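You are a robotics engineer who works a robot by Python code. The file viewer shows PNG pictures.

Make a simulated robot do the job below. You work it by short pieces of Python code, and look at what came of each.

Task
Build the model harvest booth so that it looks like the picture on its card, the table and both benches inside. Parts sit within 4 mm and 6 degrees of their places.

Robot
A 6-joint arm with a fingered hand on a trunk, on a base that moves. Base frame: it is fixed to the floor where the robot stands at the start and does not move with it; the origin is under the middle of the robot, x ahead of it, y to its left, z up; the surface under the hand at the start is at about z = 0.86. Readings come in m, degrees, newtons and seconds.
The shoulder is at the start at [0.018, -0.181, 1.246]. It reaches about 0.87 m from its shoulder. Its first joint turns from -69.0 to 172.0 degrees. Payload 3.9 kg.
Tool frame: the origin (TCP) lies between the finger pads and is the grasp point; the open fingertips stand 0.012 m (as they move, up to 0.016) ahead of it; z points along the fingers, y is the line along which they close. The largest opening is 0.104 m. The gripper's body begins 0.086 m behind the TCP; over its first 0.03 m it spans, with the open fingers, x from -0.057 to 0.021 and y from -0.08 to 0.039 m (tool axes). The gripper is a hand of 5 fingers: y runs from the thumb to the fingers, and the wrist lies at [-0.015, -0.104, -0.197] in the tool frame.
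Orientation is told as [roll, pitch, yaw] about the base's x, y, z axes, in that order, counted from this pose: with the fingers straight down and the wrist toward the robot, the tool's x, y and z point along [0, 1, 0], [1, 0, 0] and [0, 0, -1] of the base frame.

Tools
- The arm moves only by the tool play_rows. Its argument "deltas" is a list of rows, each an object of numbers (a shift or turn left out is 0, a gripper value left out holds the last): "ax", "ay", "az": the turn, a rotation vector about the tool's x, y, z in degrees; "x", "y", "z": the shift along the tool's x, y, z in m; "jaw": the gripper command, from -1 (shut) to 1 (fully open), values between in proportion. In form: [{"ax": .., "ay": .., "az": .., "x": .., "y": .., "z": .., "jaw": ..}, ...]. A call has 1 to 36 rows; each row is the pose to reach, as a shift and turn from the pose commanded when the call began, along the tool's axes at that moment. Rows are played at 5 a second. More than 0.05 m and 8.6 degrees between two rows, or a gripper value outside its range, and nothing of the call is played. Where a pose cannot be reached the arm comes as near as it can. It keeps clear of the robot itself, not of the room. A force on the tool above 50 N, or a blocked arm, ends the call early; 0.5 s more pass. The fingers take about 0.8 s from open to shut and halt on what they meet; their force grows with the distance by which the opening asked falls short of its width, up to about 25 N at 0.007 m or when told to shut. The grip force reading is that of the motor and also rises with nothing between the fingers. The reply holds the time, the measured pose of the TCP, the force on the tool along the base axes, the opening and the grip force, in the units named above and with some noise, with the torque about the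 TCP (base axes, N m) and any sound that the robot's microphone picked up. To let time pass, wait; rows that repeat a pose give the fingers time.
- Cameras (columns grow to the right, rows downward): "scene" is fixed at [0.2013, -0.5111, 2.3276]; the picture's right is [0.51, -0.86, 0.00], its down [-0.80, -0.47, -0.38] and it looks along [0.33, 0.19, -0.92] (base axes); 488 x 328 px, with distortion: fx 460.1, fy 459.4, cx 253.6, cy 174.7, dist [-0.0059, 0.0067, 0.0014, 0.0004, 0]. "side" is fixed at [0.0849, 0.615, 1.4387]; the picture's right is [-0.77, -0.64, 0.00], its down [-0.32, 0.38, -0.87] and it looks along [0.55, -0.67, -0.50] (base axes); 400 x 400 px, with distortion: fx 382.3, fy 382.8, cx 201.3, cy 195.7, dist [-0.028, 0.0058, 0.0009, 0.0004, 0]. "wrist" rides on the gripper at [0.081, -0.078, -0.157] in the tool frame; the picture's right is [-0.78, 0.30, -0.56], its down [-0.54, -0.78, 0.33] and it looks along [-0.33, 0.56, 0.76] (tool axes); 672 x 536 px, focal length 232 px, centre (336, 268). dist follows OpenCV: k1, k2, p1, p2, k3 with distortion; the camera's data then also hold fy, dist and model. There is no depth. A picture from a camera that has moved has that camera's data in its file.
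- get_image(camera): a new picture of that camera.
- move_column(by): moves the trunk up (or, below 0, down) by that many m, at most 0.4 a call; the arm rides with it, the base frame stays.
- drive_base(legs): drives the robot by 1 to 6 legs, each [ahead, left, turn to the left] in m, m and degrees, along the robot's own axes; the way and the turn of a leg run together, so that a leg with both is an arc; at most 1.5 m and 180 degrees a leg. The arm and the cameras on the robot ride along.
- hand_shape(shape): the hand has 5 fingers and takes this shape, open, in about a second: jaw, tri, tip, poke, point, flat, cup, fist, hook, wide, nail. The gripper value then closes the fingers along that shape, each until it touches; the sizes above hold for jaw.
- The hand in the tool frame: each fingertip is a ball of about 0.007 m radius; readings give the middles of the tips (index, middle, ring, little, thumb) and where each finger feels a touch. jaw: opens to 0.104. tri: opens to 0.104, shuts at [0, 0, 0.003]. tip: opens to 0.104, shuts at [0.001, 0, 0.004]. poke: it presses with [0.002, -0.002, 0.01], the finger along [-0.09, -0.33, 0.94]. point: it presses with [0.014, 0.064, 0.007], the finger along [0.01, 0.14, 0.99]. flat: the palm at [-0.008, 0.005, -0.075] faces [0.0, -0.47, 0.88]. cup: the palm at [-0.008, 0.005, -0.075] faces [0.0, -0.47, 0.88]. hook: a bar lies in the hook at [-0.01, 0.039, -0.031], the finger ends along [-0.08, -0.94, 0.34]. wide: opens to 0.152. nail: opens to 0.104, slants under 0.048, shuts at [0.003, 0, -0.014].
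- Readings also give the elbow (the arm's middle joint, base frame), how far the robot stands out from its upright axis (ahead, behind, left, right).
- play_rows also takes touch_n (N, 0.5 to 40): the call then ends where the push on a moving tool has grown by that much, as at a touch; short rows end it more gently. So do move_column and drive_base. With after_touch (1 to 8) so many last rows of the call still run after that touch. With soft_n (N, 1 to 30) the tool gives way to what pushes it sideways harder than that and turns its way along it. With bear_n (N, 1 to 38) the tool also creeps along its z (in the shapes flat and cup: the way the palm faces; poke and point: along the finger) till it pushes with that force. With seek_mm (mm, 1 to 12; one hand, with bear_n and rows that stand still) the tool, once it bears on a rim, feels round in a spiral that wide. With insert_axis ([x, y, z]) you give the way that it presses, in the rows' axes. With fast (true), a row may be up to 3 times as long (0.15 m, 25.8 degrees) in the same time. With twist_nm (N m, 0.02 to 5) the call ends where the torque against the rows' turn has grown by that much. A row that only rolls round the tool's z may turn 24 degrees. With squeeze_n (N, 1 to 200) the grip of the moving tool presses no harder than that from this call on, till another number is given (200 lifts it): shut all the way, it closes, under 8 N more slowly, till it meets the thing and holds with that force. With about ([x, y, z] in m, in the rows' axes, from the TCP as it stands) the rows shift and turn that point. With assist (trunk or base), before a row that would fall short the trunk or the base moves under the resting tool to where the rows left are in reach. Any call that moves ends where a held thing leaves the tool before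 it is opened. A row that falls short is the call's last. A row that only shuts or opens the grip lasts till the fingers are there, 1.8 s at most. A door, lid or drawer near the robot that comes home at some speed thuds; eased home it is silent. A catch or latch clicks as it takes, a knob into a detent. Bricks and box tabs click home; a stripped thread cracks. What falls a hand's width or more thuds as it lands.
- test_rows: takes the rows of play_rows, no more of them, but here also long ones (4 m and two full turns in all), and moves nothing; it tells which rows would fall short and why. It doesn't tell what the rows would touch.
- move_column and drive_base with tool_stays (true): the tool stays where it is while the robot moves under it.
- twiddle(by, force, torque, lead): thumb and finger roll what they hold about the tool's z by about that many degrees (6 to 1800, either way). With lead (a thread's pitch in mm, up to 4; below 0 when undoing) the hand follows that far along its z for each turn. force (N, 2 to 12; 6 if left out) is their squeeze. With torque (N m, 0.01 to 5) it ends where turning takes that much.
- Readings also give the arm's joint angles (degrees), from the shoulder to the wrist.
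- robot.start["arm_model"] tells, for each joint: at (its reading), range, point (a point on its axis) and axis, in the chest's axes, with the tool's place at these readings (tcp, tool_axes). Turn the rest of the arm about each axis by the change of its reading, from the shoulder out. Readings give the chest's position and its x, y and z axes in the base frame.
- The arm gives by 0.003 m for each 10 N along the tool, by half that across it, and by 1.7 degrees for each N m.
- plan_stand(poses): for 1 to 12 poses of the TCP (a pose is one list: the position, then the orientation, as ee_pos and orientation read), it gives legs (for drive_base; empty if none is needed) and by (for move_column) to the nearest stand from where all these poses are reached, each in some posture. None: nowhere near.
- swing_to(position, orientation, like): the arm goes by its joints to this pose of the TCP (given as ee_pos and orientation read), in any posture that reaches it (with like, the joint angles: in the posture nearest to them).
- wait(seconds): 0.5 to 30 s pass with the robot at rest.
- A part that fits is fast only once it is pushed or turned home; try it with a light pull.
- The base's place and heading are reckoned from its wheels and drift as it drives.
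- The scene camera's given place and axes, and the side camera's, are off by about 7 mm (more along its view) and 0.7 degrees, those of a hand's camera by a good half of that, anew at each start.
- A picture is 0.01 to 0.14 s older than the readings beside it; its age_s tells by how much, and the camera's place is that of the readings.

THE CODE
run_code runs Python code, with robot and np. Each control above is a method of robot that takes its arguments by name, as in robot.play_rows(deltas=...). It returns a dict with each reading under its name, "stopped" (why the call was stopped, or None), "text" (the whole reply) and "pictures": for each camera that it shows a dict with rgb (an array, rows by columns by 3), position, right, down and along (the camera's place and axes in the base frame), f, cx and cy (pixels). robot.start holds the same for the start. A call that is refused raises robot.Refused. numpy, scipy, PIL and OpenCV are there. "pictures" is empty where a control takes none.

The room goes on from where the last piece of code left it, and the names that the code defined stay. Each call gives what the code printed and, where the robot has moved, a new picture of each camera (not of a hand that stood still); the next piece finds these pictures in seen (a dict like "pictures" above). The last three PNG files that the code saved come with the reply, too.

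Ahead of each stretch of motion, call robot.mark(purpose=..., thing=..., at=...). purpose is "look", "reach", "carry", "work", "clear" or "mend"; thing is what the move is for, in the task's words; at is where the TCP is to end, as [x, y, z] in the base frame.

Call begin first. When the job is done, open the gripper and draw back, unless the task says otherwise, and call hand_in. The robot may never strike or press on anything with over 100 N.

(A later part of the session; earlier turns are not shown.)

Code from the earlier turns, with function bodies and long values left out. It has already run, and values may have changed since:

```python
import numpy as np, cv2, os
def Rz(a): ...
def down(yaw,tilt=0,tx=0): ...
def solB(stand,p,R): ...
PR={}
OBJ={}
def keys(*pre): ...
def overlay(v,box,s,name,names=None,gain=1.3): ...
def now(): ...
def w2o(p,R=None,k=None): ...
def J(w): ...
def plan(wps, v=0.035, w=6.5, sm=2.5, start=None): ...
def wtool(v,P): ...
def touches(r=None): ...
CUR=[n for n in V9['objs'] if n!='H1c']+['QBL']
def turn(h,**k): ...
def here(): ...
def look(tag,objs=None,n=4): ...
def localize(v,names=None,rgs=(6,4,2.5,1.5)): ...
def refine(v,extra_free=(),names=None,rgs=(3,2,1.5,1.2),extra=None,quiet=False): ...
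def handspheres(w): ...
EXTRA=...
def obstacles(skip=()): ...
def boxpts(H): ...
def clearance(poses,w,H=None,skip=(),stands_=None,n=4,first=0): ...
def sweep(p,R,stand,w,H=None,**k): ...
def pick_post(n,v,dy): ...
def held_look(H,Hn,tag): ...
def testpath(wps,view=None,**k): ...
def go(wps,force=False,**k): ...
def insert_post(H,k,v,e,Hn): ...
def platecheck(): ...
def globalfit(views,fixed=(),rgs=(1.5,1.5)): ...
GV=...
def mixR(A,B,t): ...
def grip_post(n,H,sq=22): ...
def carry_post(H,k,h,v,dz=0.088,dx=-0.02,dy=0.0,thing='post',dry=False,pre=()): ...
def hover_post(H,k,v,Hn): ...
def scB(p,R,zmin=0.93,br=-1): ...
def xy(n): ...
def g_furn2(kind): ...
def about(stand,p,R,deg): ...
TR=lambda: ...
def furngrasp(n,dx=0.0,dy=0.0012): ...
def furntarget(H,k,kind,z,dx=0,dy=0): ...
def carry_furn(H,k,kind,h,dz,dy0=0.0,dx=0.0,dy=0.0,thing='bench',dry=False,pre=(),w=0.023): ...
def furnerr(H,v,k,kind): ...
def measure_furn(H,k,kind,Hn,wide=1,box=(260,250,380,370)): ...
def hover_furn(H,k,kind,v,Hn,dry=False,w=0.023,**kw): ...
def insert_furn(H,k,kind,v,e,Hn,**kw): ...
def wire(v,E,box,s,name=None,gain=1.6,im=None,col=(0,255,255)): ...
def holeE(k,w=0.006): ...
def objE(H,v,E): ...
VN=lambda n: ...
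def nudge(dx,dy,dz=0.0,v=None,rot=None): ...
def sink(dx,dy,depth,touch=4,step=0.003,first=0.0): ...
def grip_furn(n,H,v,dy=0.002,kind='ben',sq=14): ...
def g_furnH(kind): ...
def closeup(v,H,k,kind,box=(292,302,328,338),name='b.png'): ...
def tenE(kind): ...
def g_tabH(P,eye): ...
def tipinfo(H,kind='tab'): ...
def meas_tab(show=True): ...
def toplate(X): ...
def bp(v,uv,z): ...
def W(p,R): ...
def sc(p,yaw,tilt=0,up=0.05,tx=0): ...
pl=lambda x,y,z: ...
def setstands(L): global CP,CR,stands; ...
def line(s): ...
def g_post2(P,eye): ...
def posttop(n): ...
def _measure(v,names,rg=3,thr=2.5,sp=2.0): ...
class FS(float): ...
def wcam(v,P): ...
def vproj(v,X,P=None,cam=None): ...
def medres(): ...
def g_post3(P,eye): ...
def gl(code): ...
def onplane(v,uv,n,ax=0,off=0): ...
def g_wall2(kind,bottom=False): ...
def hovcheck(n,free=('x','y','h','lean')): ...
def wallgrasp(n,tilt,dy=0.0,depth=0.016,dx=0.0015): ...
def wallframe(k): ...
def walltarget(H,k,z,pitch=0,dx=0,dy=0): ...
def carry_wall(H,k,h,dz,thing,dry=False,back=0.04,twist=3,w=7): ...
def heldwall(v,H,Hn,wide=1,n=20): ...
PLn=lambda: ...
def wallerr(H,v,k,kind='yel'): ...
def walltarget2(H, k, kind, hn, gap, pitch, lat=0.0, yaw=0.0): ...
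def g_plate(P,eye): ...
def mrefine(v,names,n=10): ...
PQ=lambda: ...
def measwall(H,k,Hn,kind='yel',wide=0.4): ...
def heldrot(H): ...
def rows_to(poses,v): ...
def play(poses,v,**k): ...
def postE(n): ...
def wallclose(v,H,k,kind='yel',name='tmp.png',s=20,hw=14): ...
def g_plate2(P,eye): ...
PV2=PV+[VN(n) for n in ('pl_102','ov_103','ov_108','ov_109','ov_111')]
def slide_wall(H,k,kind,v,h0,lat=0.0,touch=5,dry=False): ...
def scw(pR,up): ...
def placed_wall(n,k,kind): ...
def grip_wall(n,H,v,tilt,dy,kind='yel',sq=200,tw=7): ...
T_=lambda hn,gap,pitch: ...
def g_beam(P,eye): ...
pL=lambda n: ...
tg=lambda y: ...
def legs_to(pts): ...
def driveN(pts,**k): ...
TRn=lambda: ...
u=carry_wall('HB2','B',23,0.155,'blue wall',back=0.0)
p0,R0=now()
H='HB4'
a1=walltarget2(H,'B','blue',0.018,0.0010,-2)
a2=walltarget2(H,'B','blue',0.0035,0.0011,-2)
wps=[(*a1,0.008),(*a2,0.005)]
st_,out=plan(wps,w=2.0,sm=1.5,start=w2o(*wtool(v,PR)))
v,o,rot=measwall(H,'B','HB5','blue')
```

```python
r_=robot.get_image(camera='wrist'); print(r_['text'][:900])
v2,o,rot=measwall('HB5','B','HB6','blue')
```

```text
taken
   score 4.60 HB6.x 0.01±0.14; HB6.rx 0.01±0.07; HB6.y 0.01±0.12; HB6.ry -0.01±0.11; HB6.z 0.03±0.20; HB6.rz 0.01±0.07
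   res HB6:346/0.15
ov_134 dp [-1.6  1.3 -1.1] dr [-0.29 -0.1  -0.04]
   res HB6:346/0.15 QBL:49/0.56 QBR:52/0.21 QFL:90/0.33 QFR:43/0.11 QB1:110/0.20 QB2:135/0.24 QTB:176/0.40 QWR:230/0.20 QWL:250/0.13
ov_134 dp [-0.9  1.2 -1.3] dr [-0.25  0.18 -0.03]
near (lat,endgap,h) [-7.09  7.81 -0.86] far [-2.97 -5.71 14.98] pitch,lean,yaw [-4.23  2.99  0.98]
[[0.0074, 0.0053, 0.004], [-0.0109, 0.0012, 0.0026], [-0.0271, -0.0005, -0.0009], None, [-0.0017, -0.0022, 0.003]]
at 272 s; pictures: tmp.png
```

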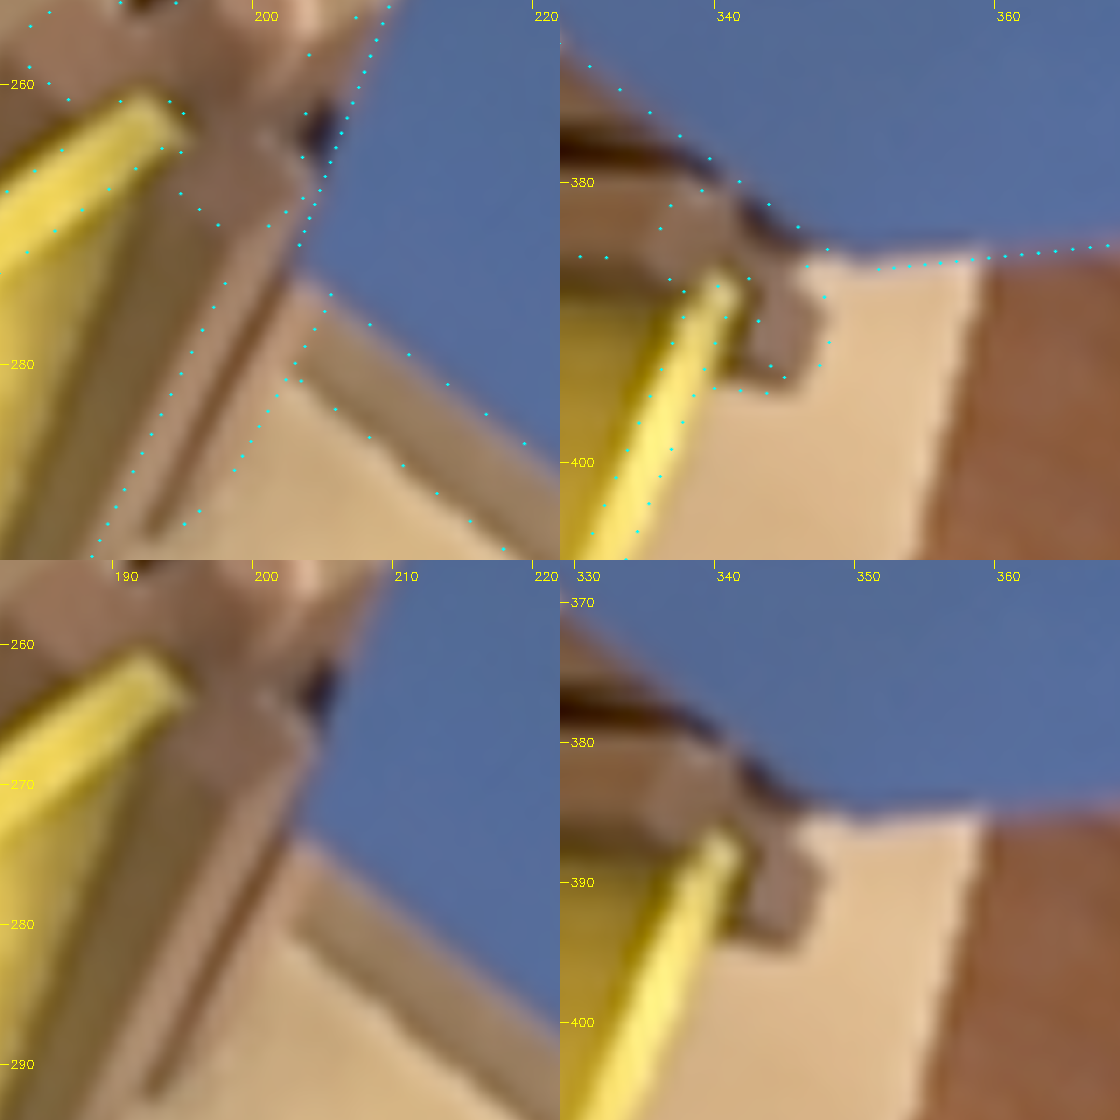

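```python
v=v2; H='HB6'
T_=lambda hn,gap,pitch,lat=0.0,yaw=0.0: walltarget2(H,'B','blue',hn,gap,pitch,lat=lat,yaw=yaw)
p0,R0=w2o(*wtool(v,PR))
wps=[(p0+[0,0,0.005],R0,0.005),(*T_(0.005,0.0015,-3.2),0.004),(*T_(0.0035,0.0012,-2.2),0.004)]
st_,out=plan(wps,w=1.5,sm=1.2,start=(p0,R0)); clearance(out,0.004,H)
r=go(wps,w=1.5,sm=1.2,view=v,touch_n=3)
v,o,rot=measwall(H,'B','HB7','blue'); wallclose(v,'HB7','B','blue',name='b.png')
```

```text
clear: held-QBL 3mm@0, held-QBR 3mm@5, held-QWL 9mm@5, held-QWR 16mm@5
rows 6 err 0.0001 sv 0.066 margin 37 maxdq 2 elbowz 1.176 W1z 1.291 qend [ 36.  45.  77.  35. -74.   5.]
  t 273.7 stop:  F [-0.1, 0.2, -0.9] w 0.0001 gf 25.0 miss [-0.1 -3.3  0.8] [ 0.19 -0.13 -0.15] []
   score 4.68 HB7.x 0.50±0.14; HB7.rx -0.25±0.07; HB7.y -0.08±0.12; HB7.ry -0.01±0.11; HB7.z 0.15±0.20; HB7.rz -0.25±0.07
   res HB7:341/0.12
ov_135 dp [-0.7  2.8 -0.6] dr [-0.33 -0.12  0.08]
   res HB7:341/0.12 QBL:45/0.53 QBR:57/0.18 QFL:78/0.35 QFR:18/0.18 QB1:114/0.17 QB2:149/0.23 QTB:182/0.43 QWR:228/0.21 QWL:260/0.15
ov_135 dp [ 0.   2.6 -0.7] dr [-0.26  0.15  0.08]
near (lat,endgap,h) [-0.15  1.5   3.37] far [ 0.49  0.16 11.88] pitch,lean,yaw [-2.25 -0.23  0.17]
[[0.0092, 0.0044, 0.0041], [-0.0092, 0.0012, 0.0031], [-0.027, -0.0005, -0.0012], None, [-0.0008, -0.0013, 0.0029]]
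at 274 s; pictures: scene, wrist, side, tmp.png, b.png
```

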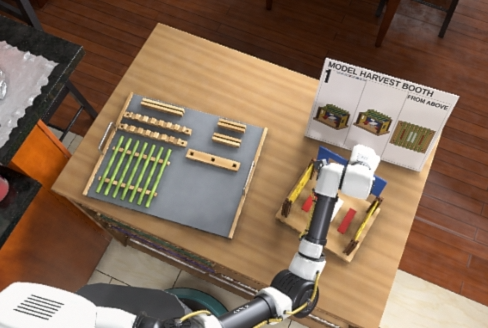

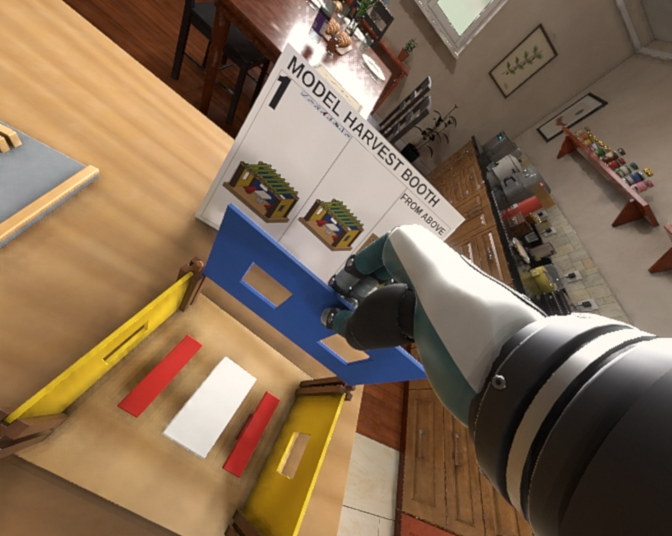

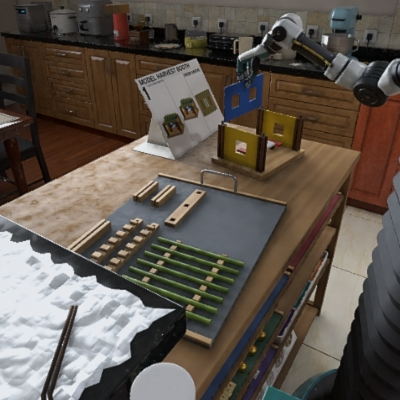

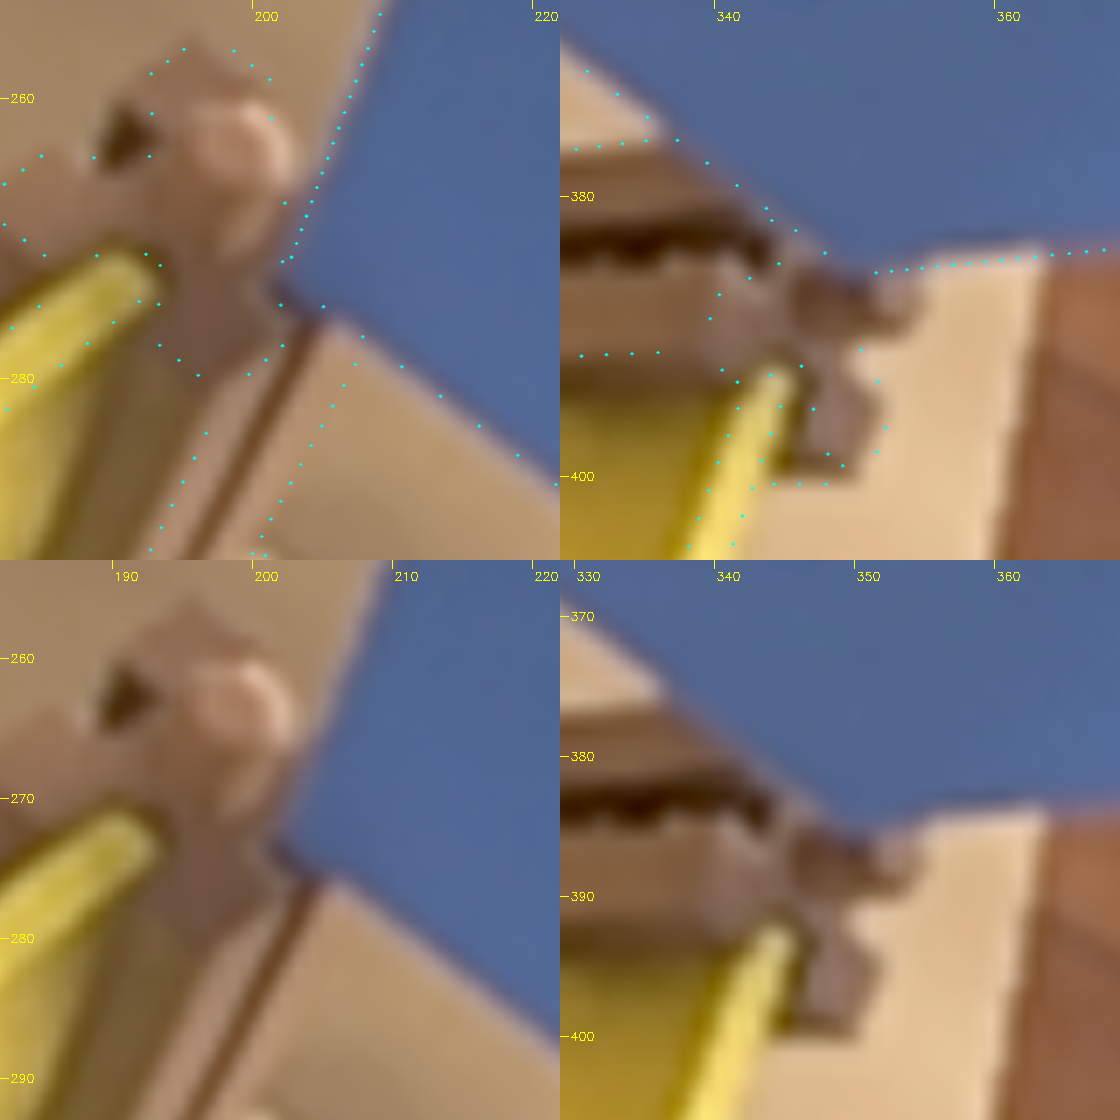

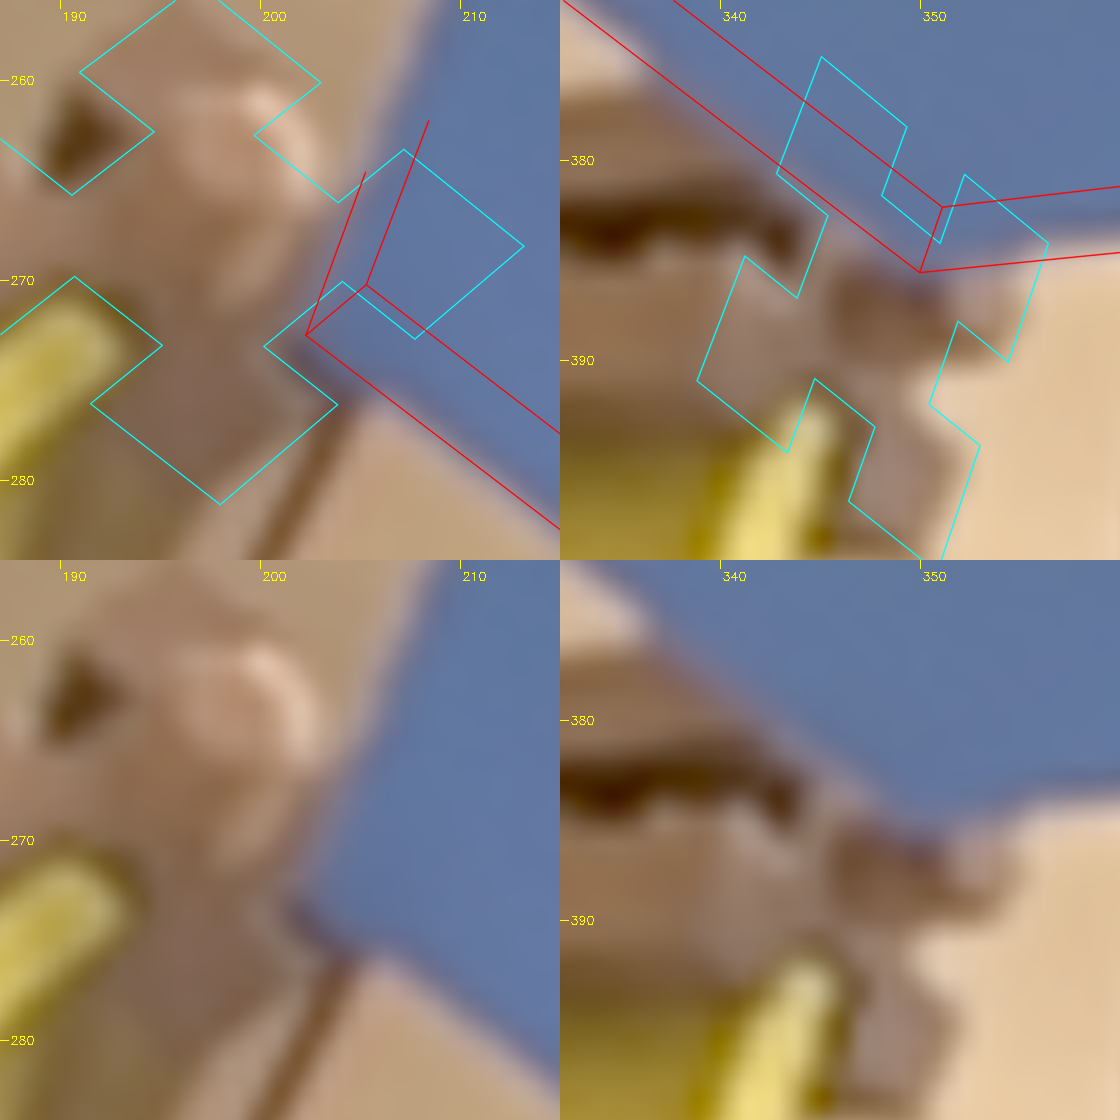

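```python
H='HB7'
T_=lambda hn,gap,pitch,lat=0.0,yaw=0.0: walltarget2(H,'B','blue',hn,gap,pitch,lat=lat,yaw=yaw)
r=play([T_(.0015,.0013,-2.2),T_(-.0015,.0012,-2.1),T_(-.0045,.001,-2.0),T_(-.0055,.0008,-1.2),T_(-.007,.0008,-.5),T_(-.009,.0008,0)],v,touch_n=3)
v,o,rot=measwall(H,'B','HB8','blue'); wallclose(v,'HB8','B','blue',name='b.png')
```

```text
t 275.4  F [-0.1, 0.0, -1.0] T [0.0, 0.01, -0.03]
   score 4.63 HB8.x 0.06±0.14; HB8.rx -0.19±0.07; HB8.y -0.03±0.12; HB8.ry 0.03±0.12; HB8.z -0.02±0.20; HB8.rz 0.22±0.07
   res HB8:341/0.12
ov_136 dp [-0.8  2.  -0.8] dr [-0.34  0.05 -0.16]
   res HB8:341/0.12 QBL:54/0.52 QBR:51/0.16 QFL:62/0.61 QFR:16/0.20 QB1:164/0.18 QB2:155/0.22 QTB:190/0.44 QWR:237/0.20 QWL:261/0.13
ov_136 dp [-0.2  1.8 -0.8] dr [-0.25  0.31 -0.13]
near (lat,endgap,h) [-0.12  0.64 -8.05] far [-0.26  0.85 -8.03] pitch,lean,yaw [-0.01 -0.16 -0.04]
[[0.0081, 0.0047, 0.0038], [-0.0112, 0.0011, 0.0031], [-0.0272, -0.0022, -0.0008], None, [-0.0015, -0.0023, 0.003]]
at 275 s; pictures: scene, wrist, side, tmp.png, b.png
```

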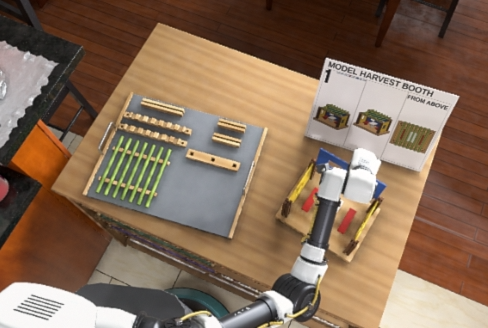

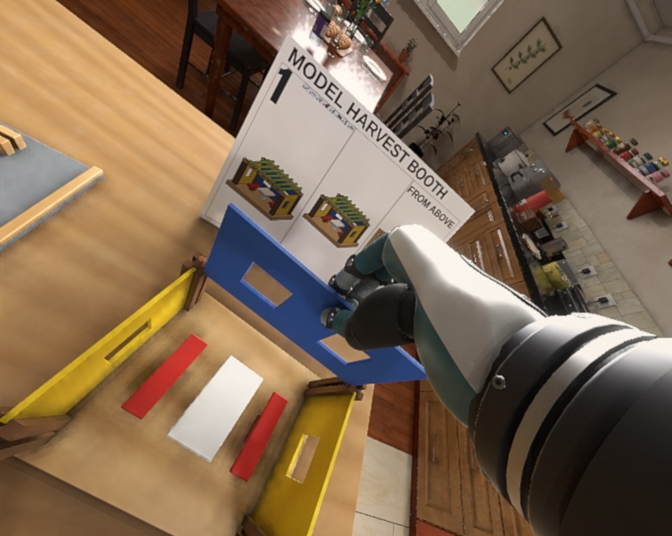

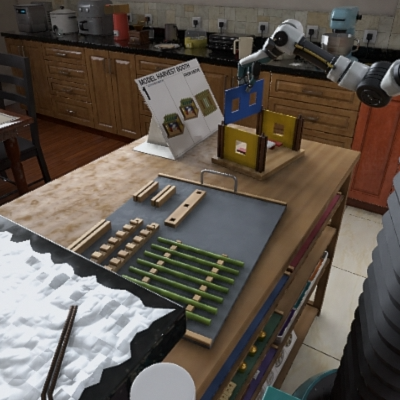

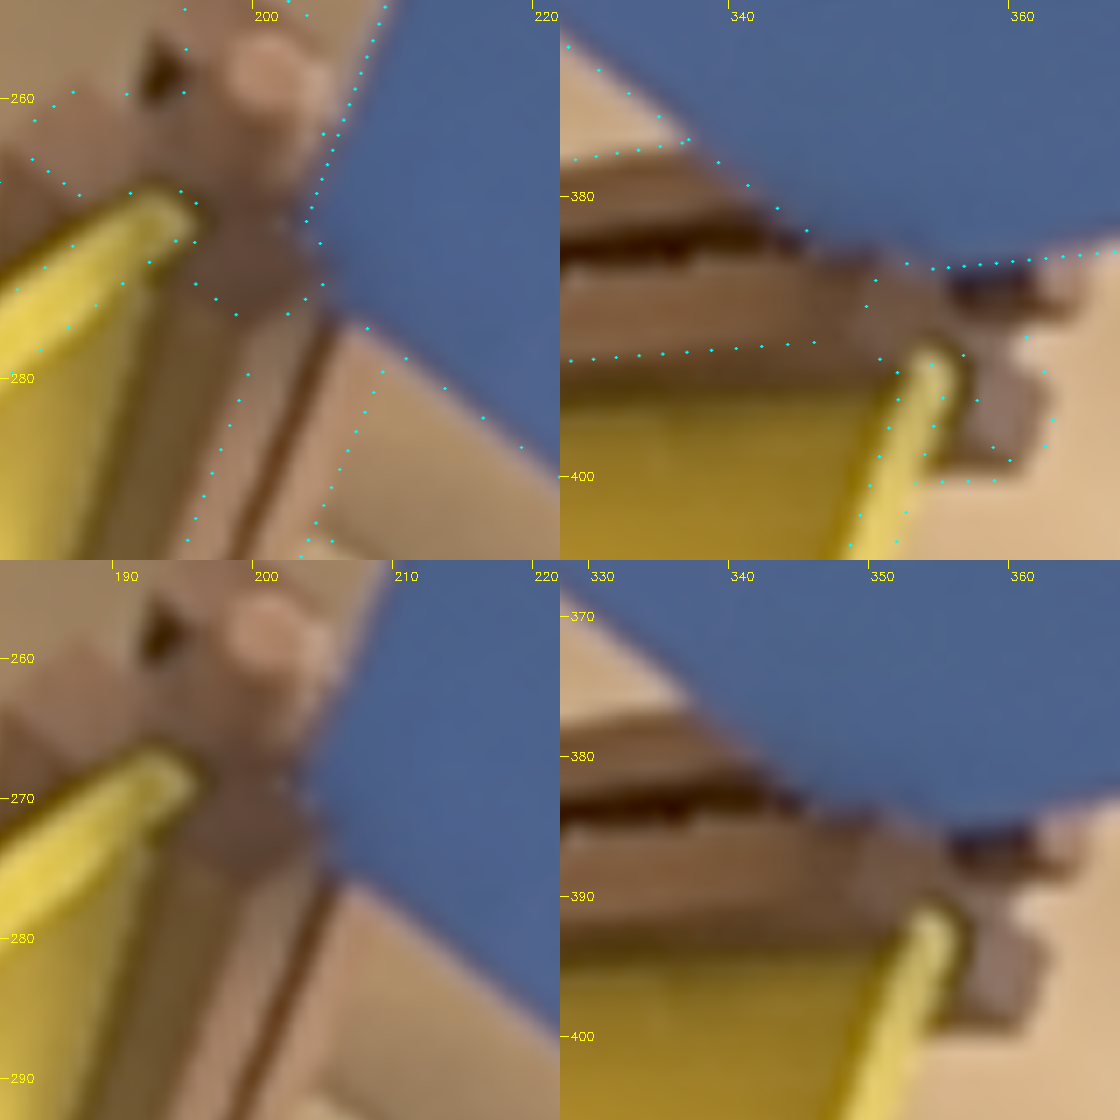

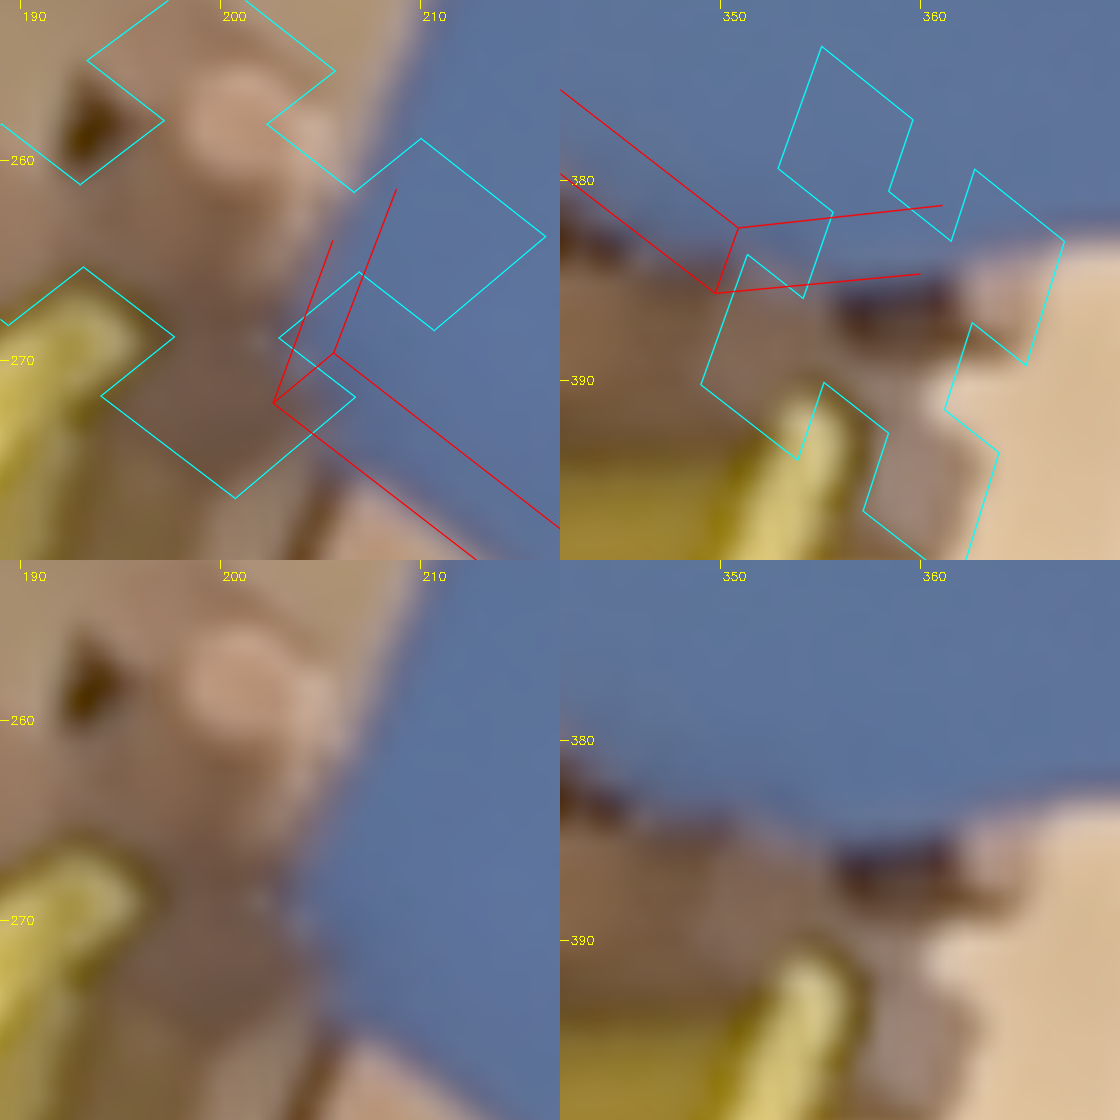

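```python
H='HB8'
r=slide_wall(H,'B','blue',v,-0.008); print(r['stopped'],touches())
v=look('seat',CUR+[H]); mrefine(v,PQ(),n=6); heldwall(v,H,'HB9',wide=0.5,n=8); wallerr('HB9',v,'B','blue'); overlay(v,(100,130,520,536),2.6,'a.png')
```

```text
clear: hand-QTB 49mm@0, hand-QBR 52mm@0, hand-QWR 63mm@0, hand-QB2 80mm@0
rows 23 err 0.0000 sv 0.066 margin 44 maxdq 2 elbowz 1.140 W1z 1.166 qend [ 29.  40.  66.  36. -57.   1.]
every row is in reach
  t 280.3  F [0.1, -1.0, 3.3] T [-0.04, 0.04, 0.05]
None [[0.0059, 0.0033, 0.0036], [-0.0109, 0.0009, 0.0031], [-0.0261, -0.0025, -0.0015], None, [-0.0014, -0.0028, 0.0024]]
seat_137 dp [-0.1  0.2 -1.7] dr [-0.13  0.16  0.07]
   res QBL:93/0.32 QBR:48/0.72 QFL:21/0.52 QB1:208/0.25 QB2:224/0.40 QTB:209/0.40 QWR:248/0.29 QWL:292/0.24
   score 4.73 HB9.x -0.13±0.35; HB9.rx 0.74±0.15; HB9.y 0.21±0.28; HB9.ry -0.08±0.33; HB9.z 0.50±0.50; HB9.rz 0.45±0.19
   res QBL:93/0.32 QBR:48/0.72 QFL:21/0.52 QB1:208/0.25 QB2:224/0.40 QTB:209/0.40 QWR:248/0.29 QWL:292/0.24 HB9:210/0.19
near (lat,endgap,h) [   0.82    0.08 -120.66] far [  -0.22    1.4  -120.33] pitch,lean,yaw [-0.09  0.46 -0.28]
at 280 s; pictures: scene, wrist, side, a.png
```

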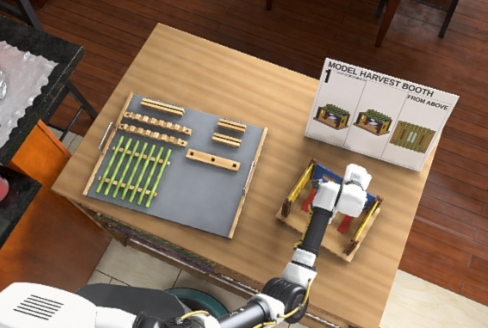

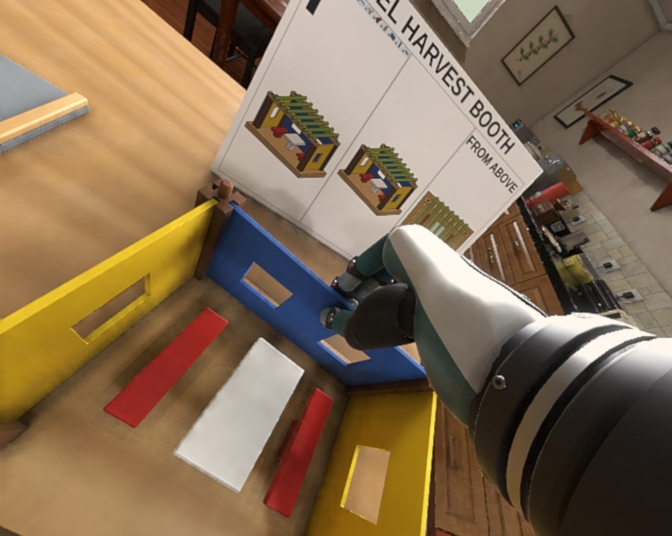

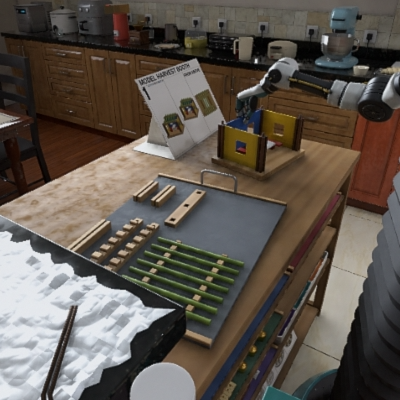

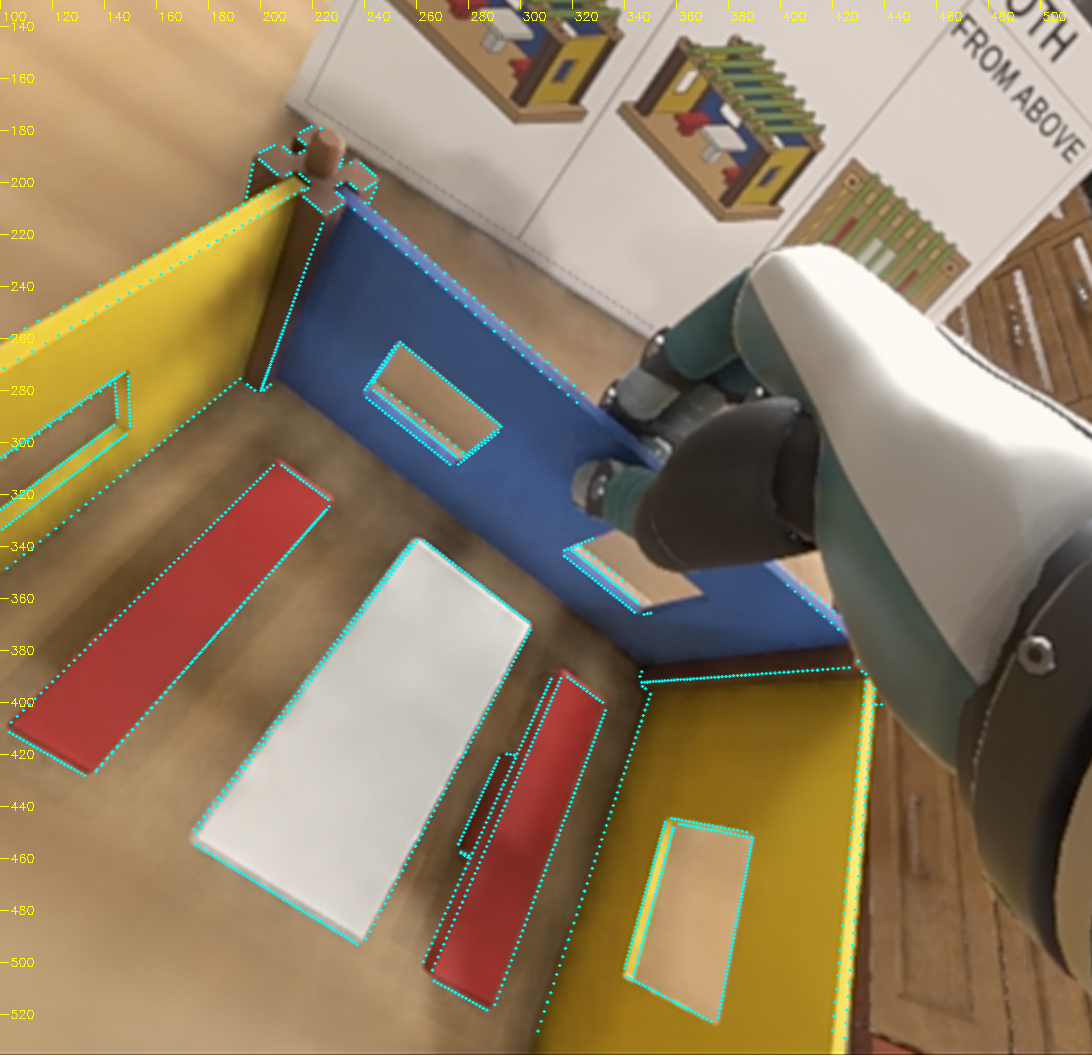

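```python
p0,R0=now(); print(p0)
placed_wall('QWB','B','blue')
tgt=p0+[-0.01,0,0.085]
a=sweep(tgt,R0,(*here(),75),0.034); assert a>0.02
robot.mark(purpose='clear',thing='blue wall',at=tgt.tolist())
r=go([(p0+[0,0,0.028],R0,0.015),(tgt,R0)],pre=[dict(jaw=J(0.034))],sm=1.5)
print(np.array(r['fingertips']))
v=look('rel'); mrefine(v,[n for n in PQ() if n!='QWB'],n=6); refine(v,extra_free=keys('QWB'),names=PQ()); PV2.append(v)
overlay(v,(60,150,520,536),2.4,'a.png',gain=1.3)
```

```text
[ 0.7993 -0.4956  0.9828]
   base gap 0.035   clear: hand-QBL 44mm@5, hand-QWB 57mm@4, hand-QWL 58mm@4, hand-QBR 93mm@0
rows 5 err 0.0000 sv 0.068 margin 47 maxdq 5 elbowz 1.142 W1z 1.174 qend [ 29.  47.  78.  39. -68.   7.]
  t 282.8 stop:  F [0.5, -0.4, -1.4] w 0.0324 gf 0.0 miss [-0.  -0.6 -3.2] [ 0.03  0.06 -0.05] []
[[ 0.0062  0.0245  0.0038]
 [-0.0111  0.0238  0.0038]
 [-0.0279  0.0247 -0.0001]
 [-0.0418  0.0263 -0.0123]
 [-0.0003 -0.0247  0.0032]]
rel_138 dp [-1.4  1.9 -1.1] dr [-0.34  0.01 -0.12]
   res QBL:50/0.46 QBR:46/0.25 QFL:68/0.48 QFR:22/0.19 QB1:180/0.22 QB2:157/0.28 QTB:212/0.49 QWR:240/0.17 QWL:267/0.18
rel_138 dp [-1.4  1.9 -1.1] dr [-0.34 -0.   -0.12]
QWB.x -0.13±0.21; QWB.rx -0.26±0.33; QWB.y 0.57±0.34; QWB.ry 0.27±0.10; QWB.z 0.22±0.53; QWB.rz -0.39±0.16
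   res QBL:49/0.49 QBR:46/0.24 QFL:70/0.44 QFR:22/0.19 QB1:180/0.22 QB2:157/0.28 QTB:212/0.49 QWR:240/0.17 QWL:267/0.18 QWB:250/0.13
at 283 s; pictures: scene, wrist, side, a.png
```

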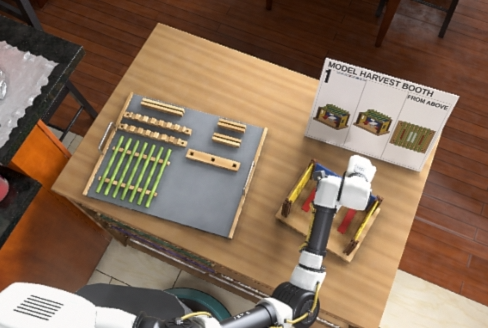

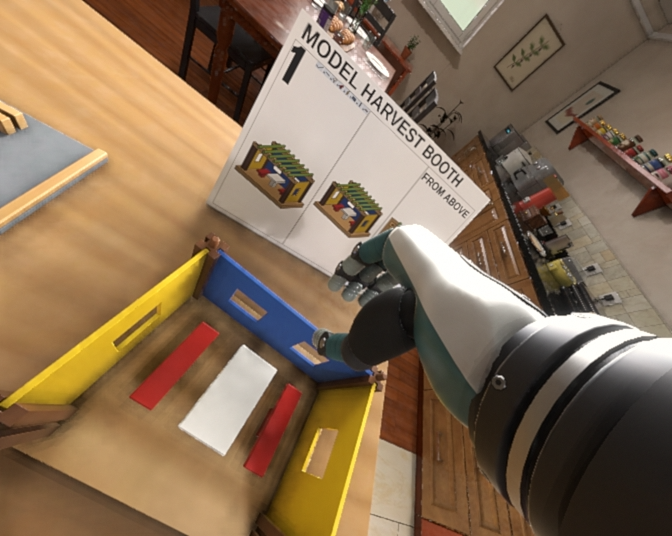

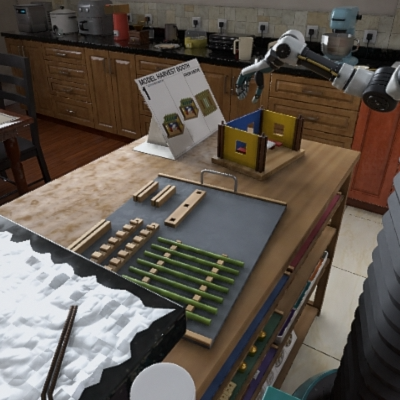

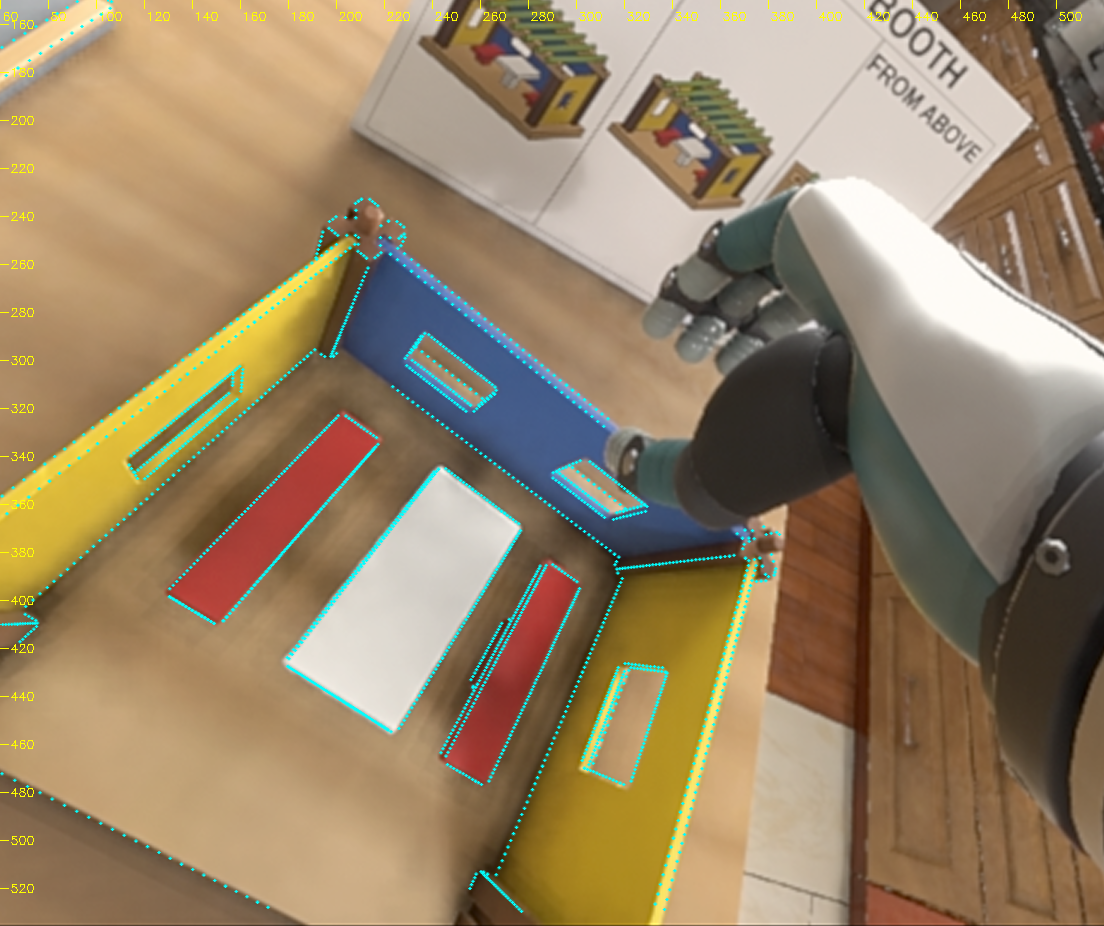

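```python
EXTRA['bholder']=(np.array([0.7709,0.2157,0.868]),Rz(13.7),[(-0.014,0.014,-0.07,0.07,0,0.018)])
def beamgrasp(n,y0=0.012,tw=5,dx=0.002,hz=0.0155):
    p,R=OBJ[n]['pose'](PR); g=p+R@[dx,y0,hz]; return w2o(g,down(PR[n+'.h']+tw))
g,gR=beamgrasp('MF')
for h in range(62,90,4):
    print(h,[None if x is None else (round(float(x[1]),3),round(x[2])) for x in (solB((*here(),h),g+[0,0,z],gR) for z in (0,0.05,0.12))])
```

```text
62 [None, (0.047, 32), (0.069, 32)]
66 [(0.034, 24), (0.061, 36), (0.077, 37)]
70 [(0.051, 35), (0.071, 41), (0.083, 40)]
74 [(0.063, 42), (0.078, 46), (0.085, 37)]
78 [(0.071, 49), (0.082, 46), (0.083, 35)]
82 [(0.076, 54), (0.081, 45), (0.077, 34)]
86 [(0.077, 52), (0.077, 44), (0.066, 34)]
at 283 s; pictures: none, as the robot has not moved
```

```python
robot.mark(purpose='reach',thing='notched beam',at=g.tolist())
r=turn(72)
v=look('st'); localize(v,TRn(),rgs=(10,7,4,2.5,1.5)); GV.append(v); overlay(v,(0,150,460,536),2.4,'a.png')
g,gR=beamgrasp('MF'); p0,R0=now()
wps=[(g+[0,0,0.07],gR),(g+[0,0,0.032],gR,0.018)]
st_,out=plan(wps,w=7.5,start=w2o(*wtool(v,PR))); a=clearance(out,0.034); ok=testpath(wps,view=v,w=7.5); clearance([(g,gR)],0.034,n=6)
```

```text
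stopped: None | clock=285.5 ee_pos=[0.769, 0.1434, 1.0644] orient=[1.7, -5.9, 55.6] ft_for=[0.3, 0.0, 0.6] torque=[0.01, -0.02, -0.02] grippe=0.0324 grasp_=0.0 joint=[28.3, 46.9, 0.0, 79.1, 38.9, -67.8, 8.3] robot=[0.0631, -0.1961, 71.8]
st22.x -0.54±1.32; st22.y 4.73±1.05; st22.h 0.46±0.10; v_st_139.z 1.26±0.25
   res tray:72/0.47 MN:504/0.26 MF:412/0.20
   clear: hand-MF 19mm@9, hand-MN 21mm@9, hand-bholder 26mm@9, hand-tray 35mm@9
rows 10 err 0.0000 sv 0.069 margin 42 maxdq 10 elbowz 1.118 W1z 1.085 qend [ 38.  19.  49. -12. -62.  48.]
   test: every row is in reach
   clear: hand-tray 3mm@0, hand-MF 4mm@0, hand-MN 5mm@0, hand-tabletop 9mm@0, hand-bholder 11mm@0, hand-L3 51mm@0
at 286 s; pictures: scene, wrist, side, a.png
```

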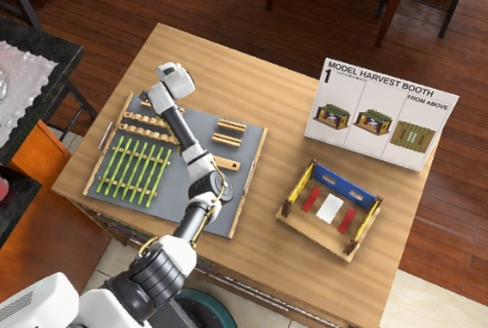

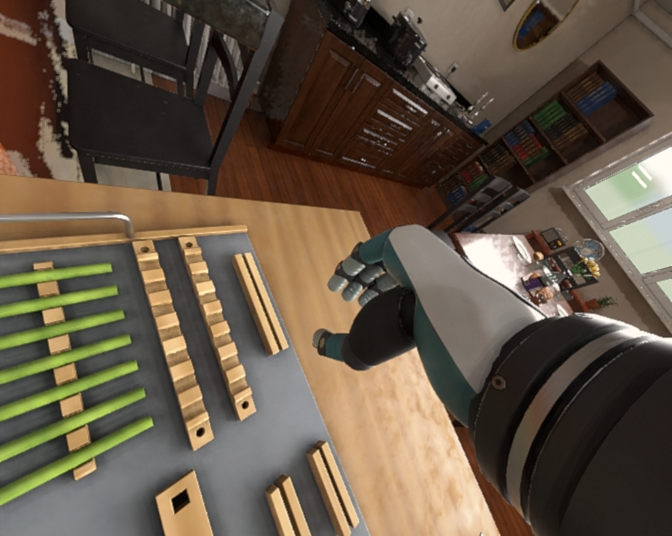

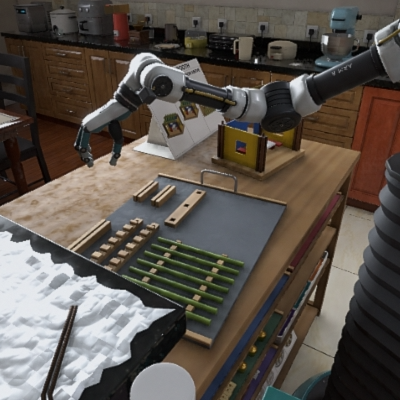

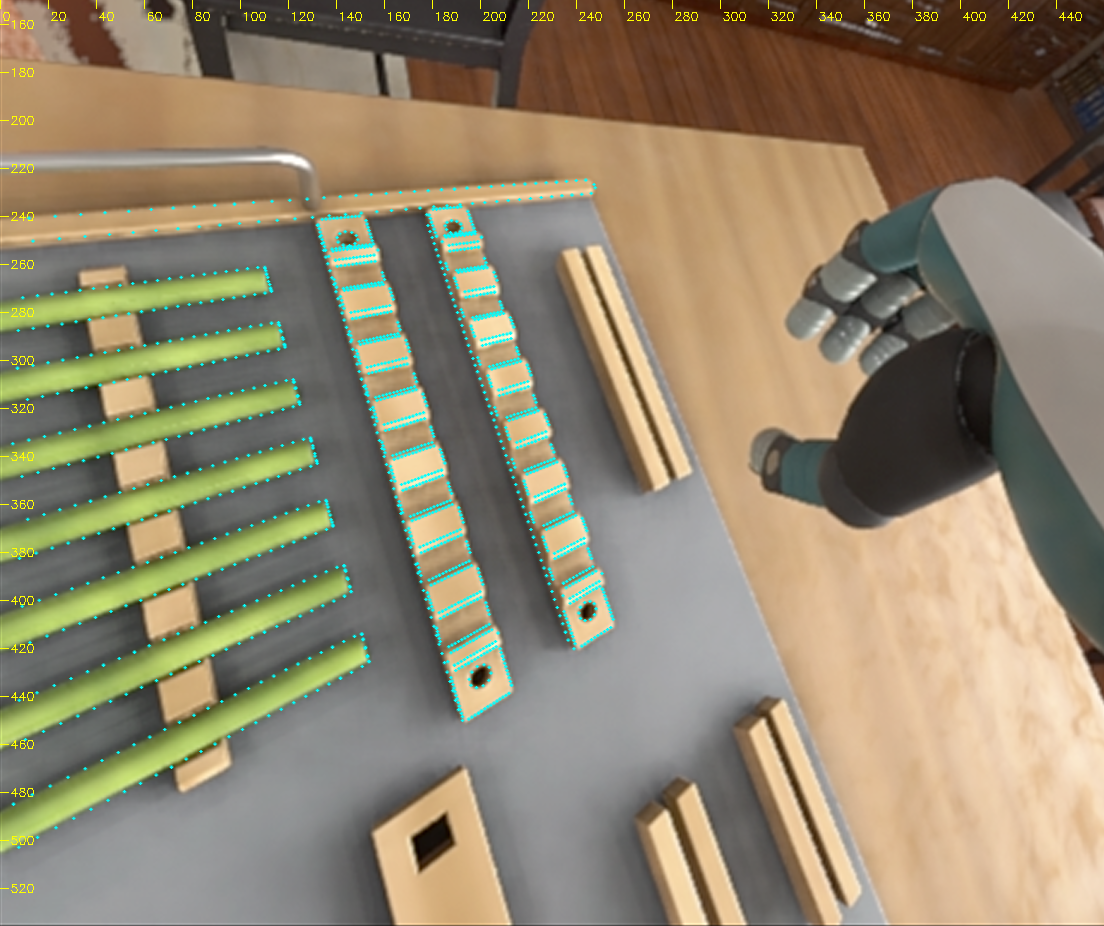

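```python
r=go(wps,w=7.5,view=v)
v=hovcheck('MF',free=('x','y','h')); overlay(v,(120,150,560,536),2.5,'a.png')
g,gR=beamgrasp('MF'); p,R=w2o(*wtool(v,PR)); print((R.T@(g-p)*1e3).round(1))
```

```text
rows 10 err 0.0000 sv 0.069 margin 42 maxdq 10 elbowz 1.118 W1z 1.085 qend [ 38.  19.  49. -12. -62.  48.]
  t 288.6 stop:  F [0.1, -0.7, 0.1] w 0.0324 gf 0.1 miss [ 2.6  2.  -1.1] [-0.01 -0.03 -0.01] []
hov_140 dp [-1.4 -0.7  0.3] dr [0.13 0.06 0.08]
hov_140 dp [-1.4 -0.7  0.3] dr [0.17 0.08 0.09]
MF.x 709.06±0.07; MF.y 195.80±0.06; MF.h 13.65±0.04
   res tray:62/0.71 MN:641/0.23 MF:370/0.15
[-1.  -1.6 31.3]
at 289 s; pictures: scene, wrist, side, a.png
```

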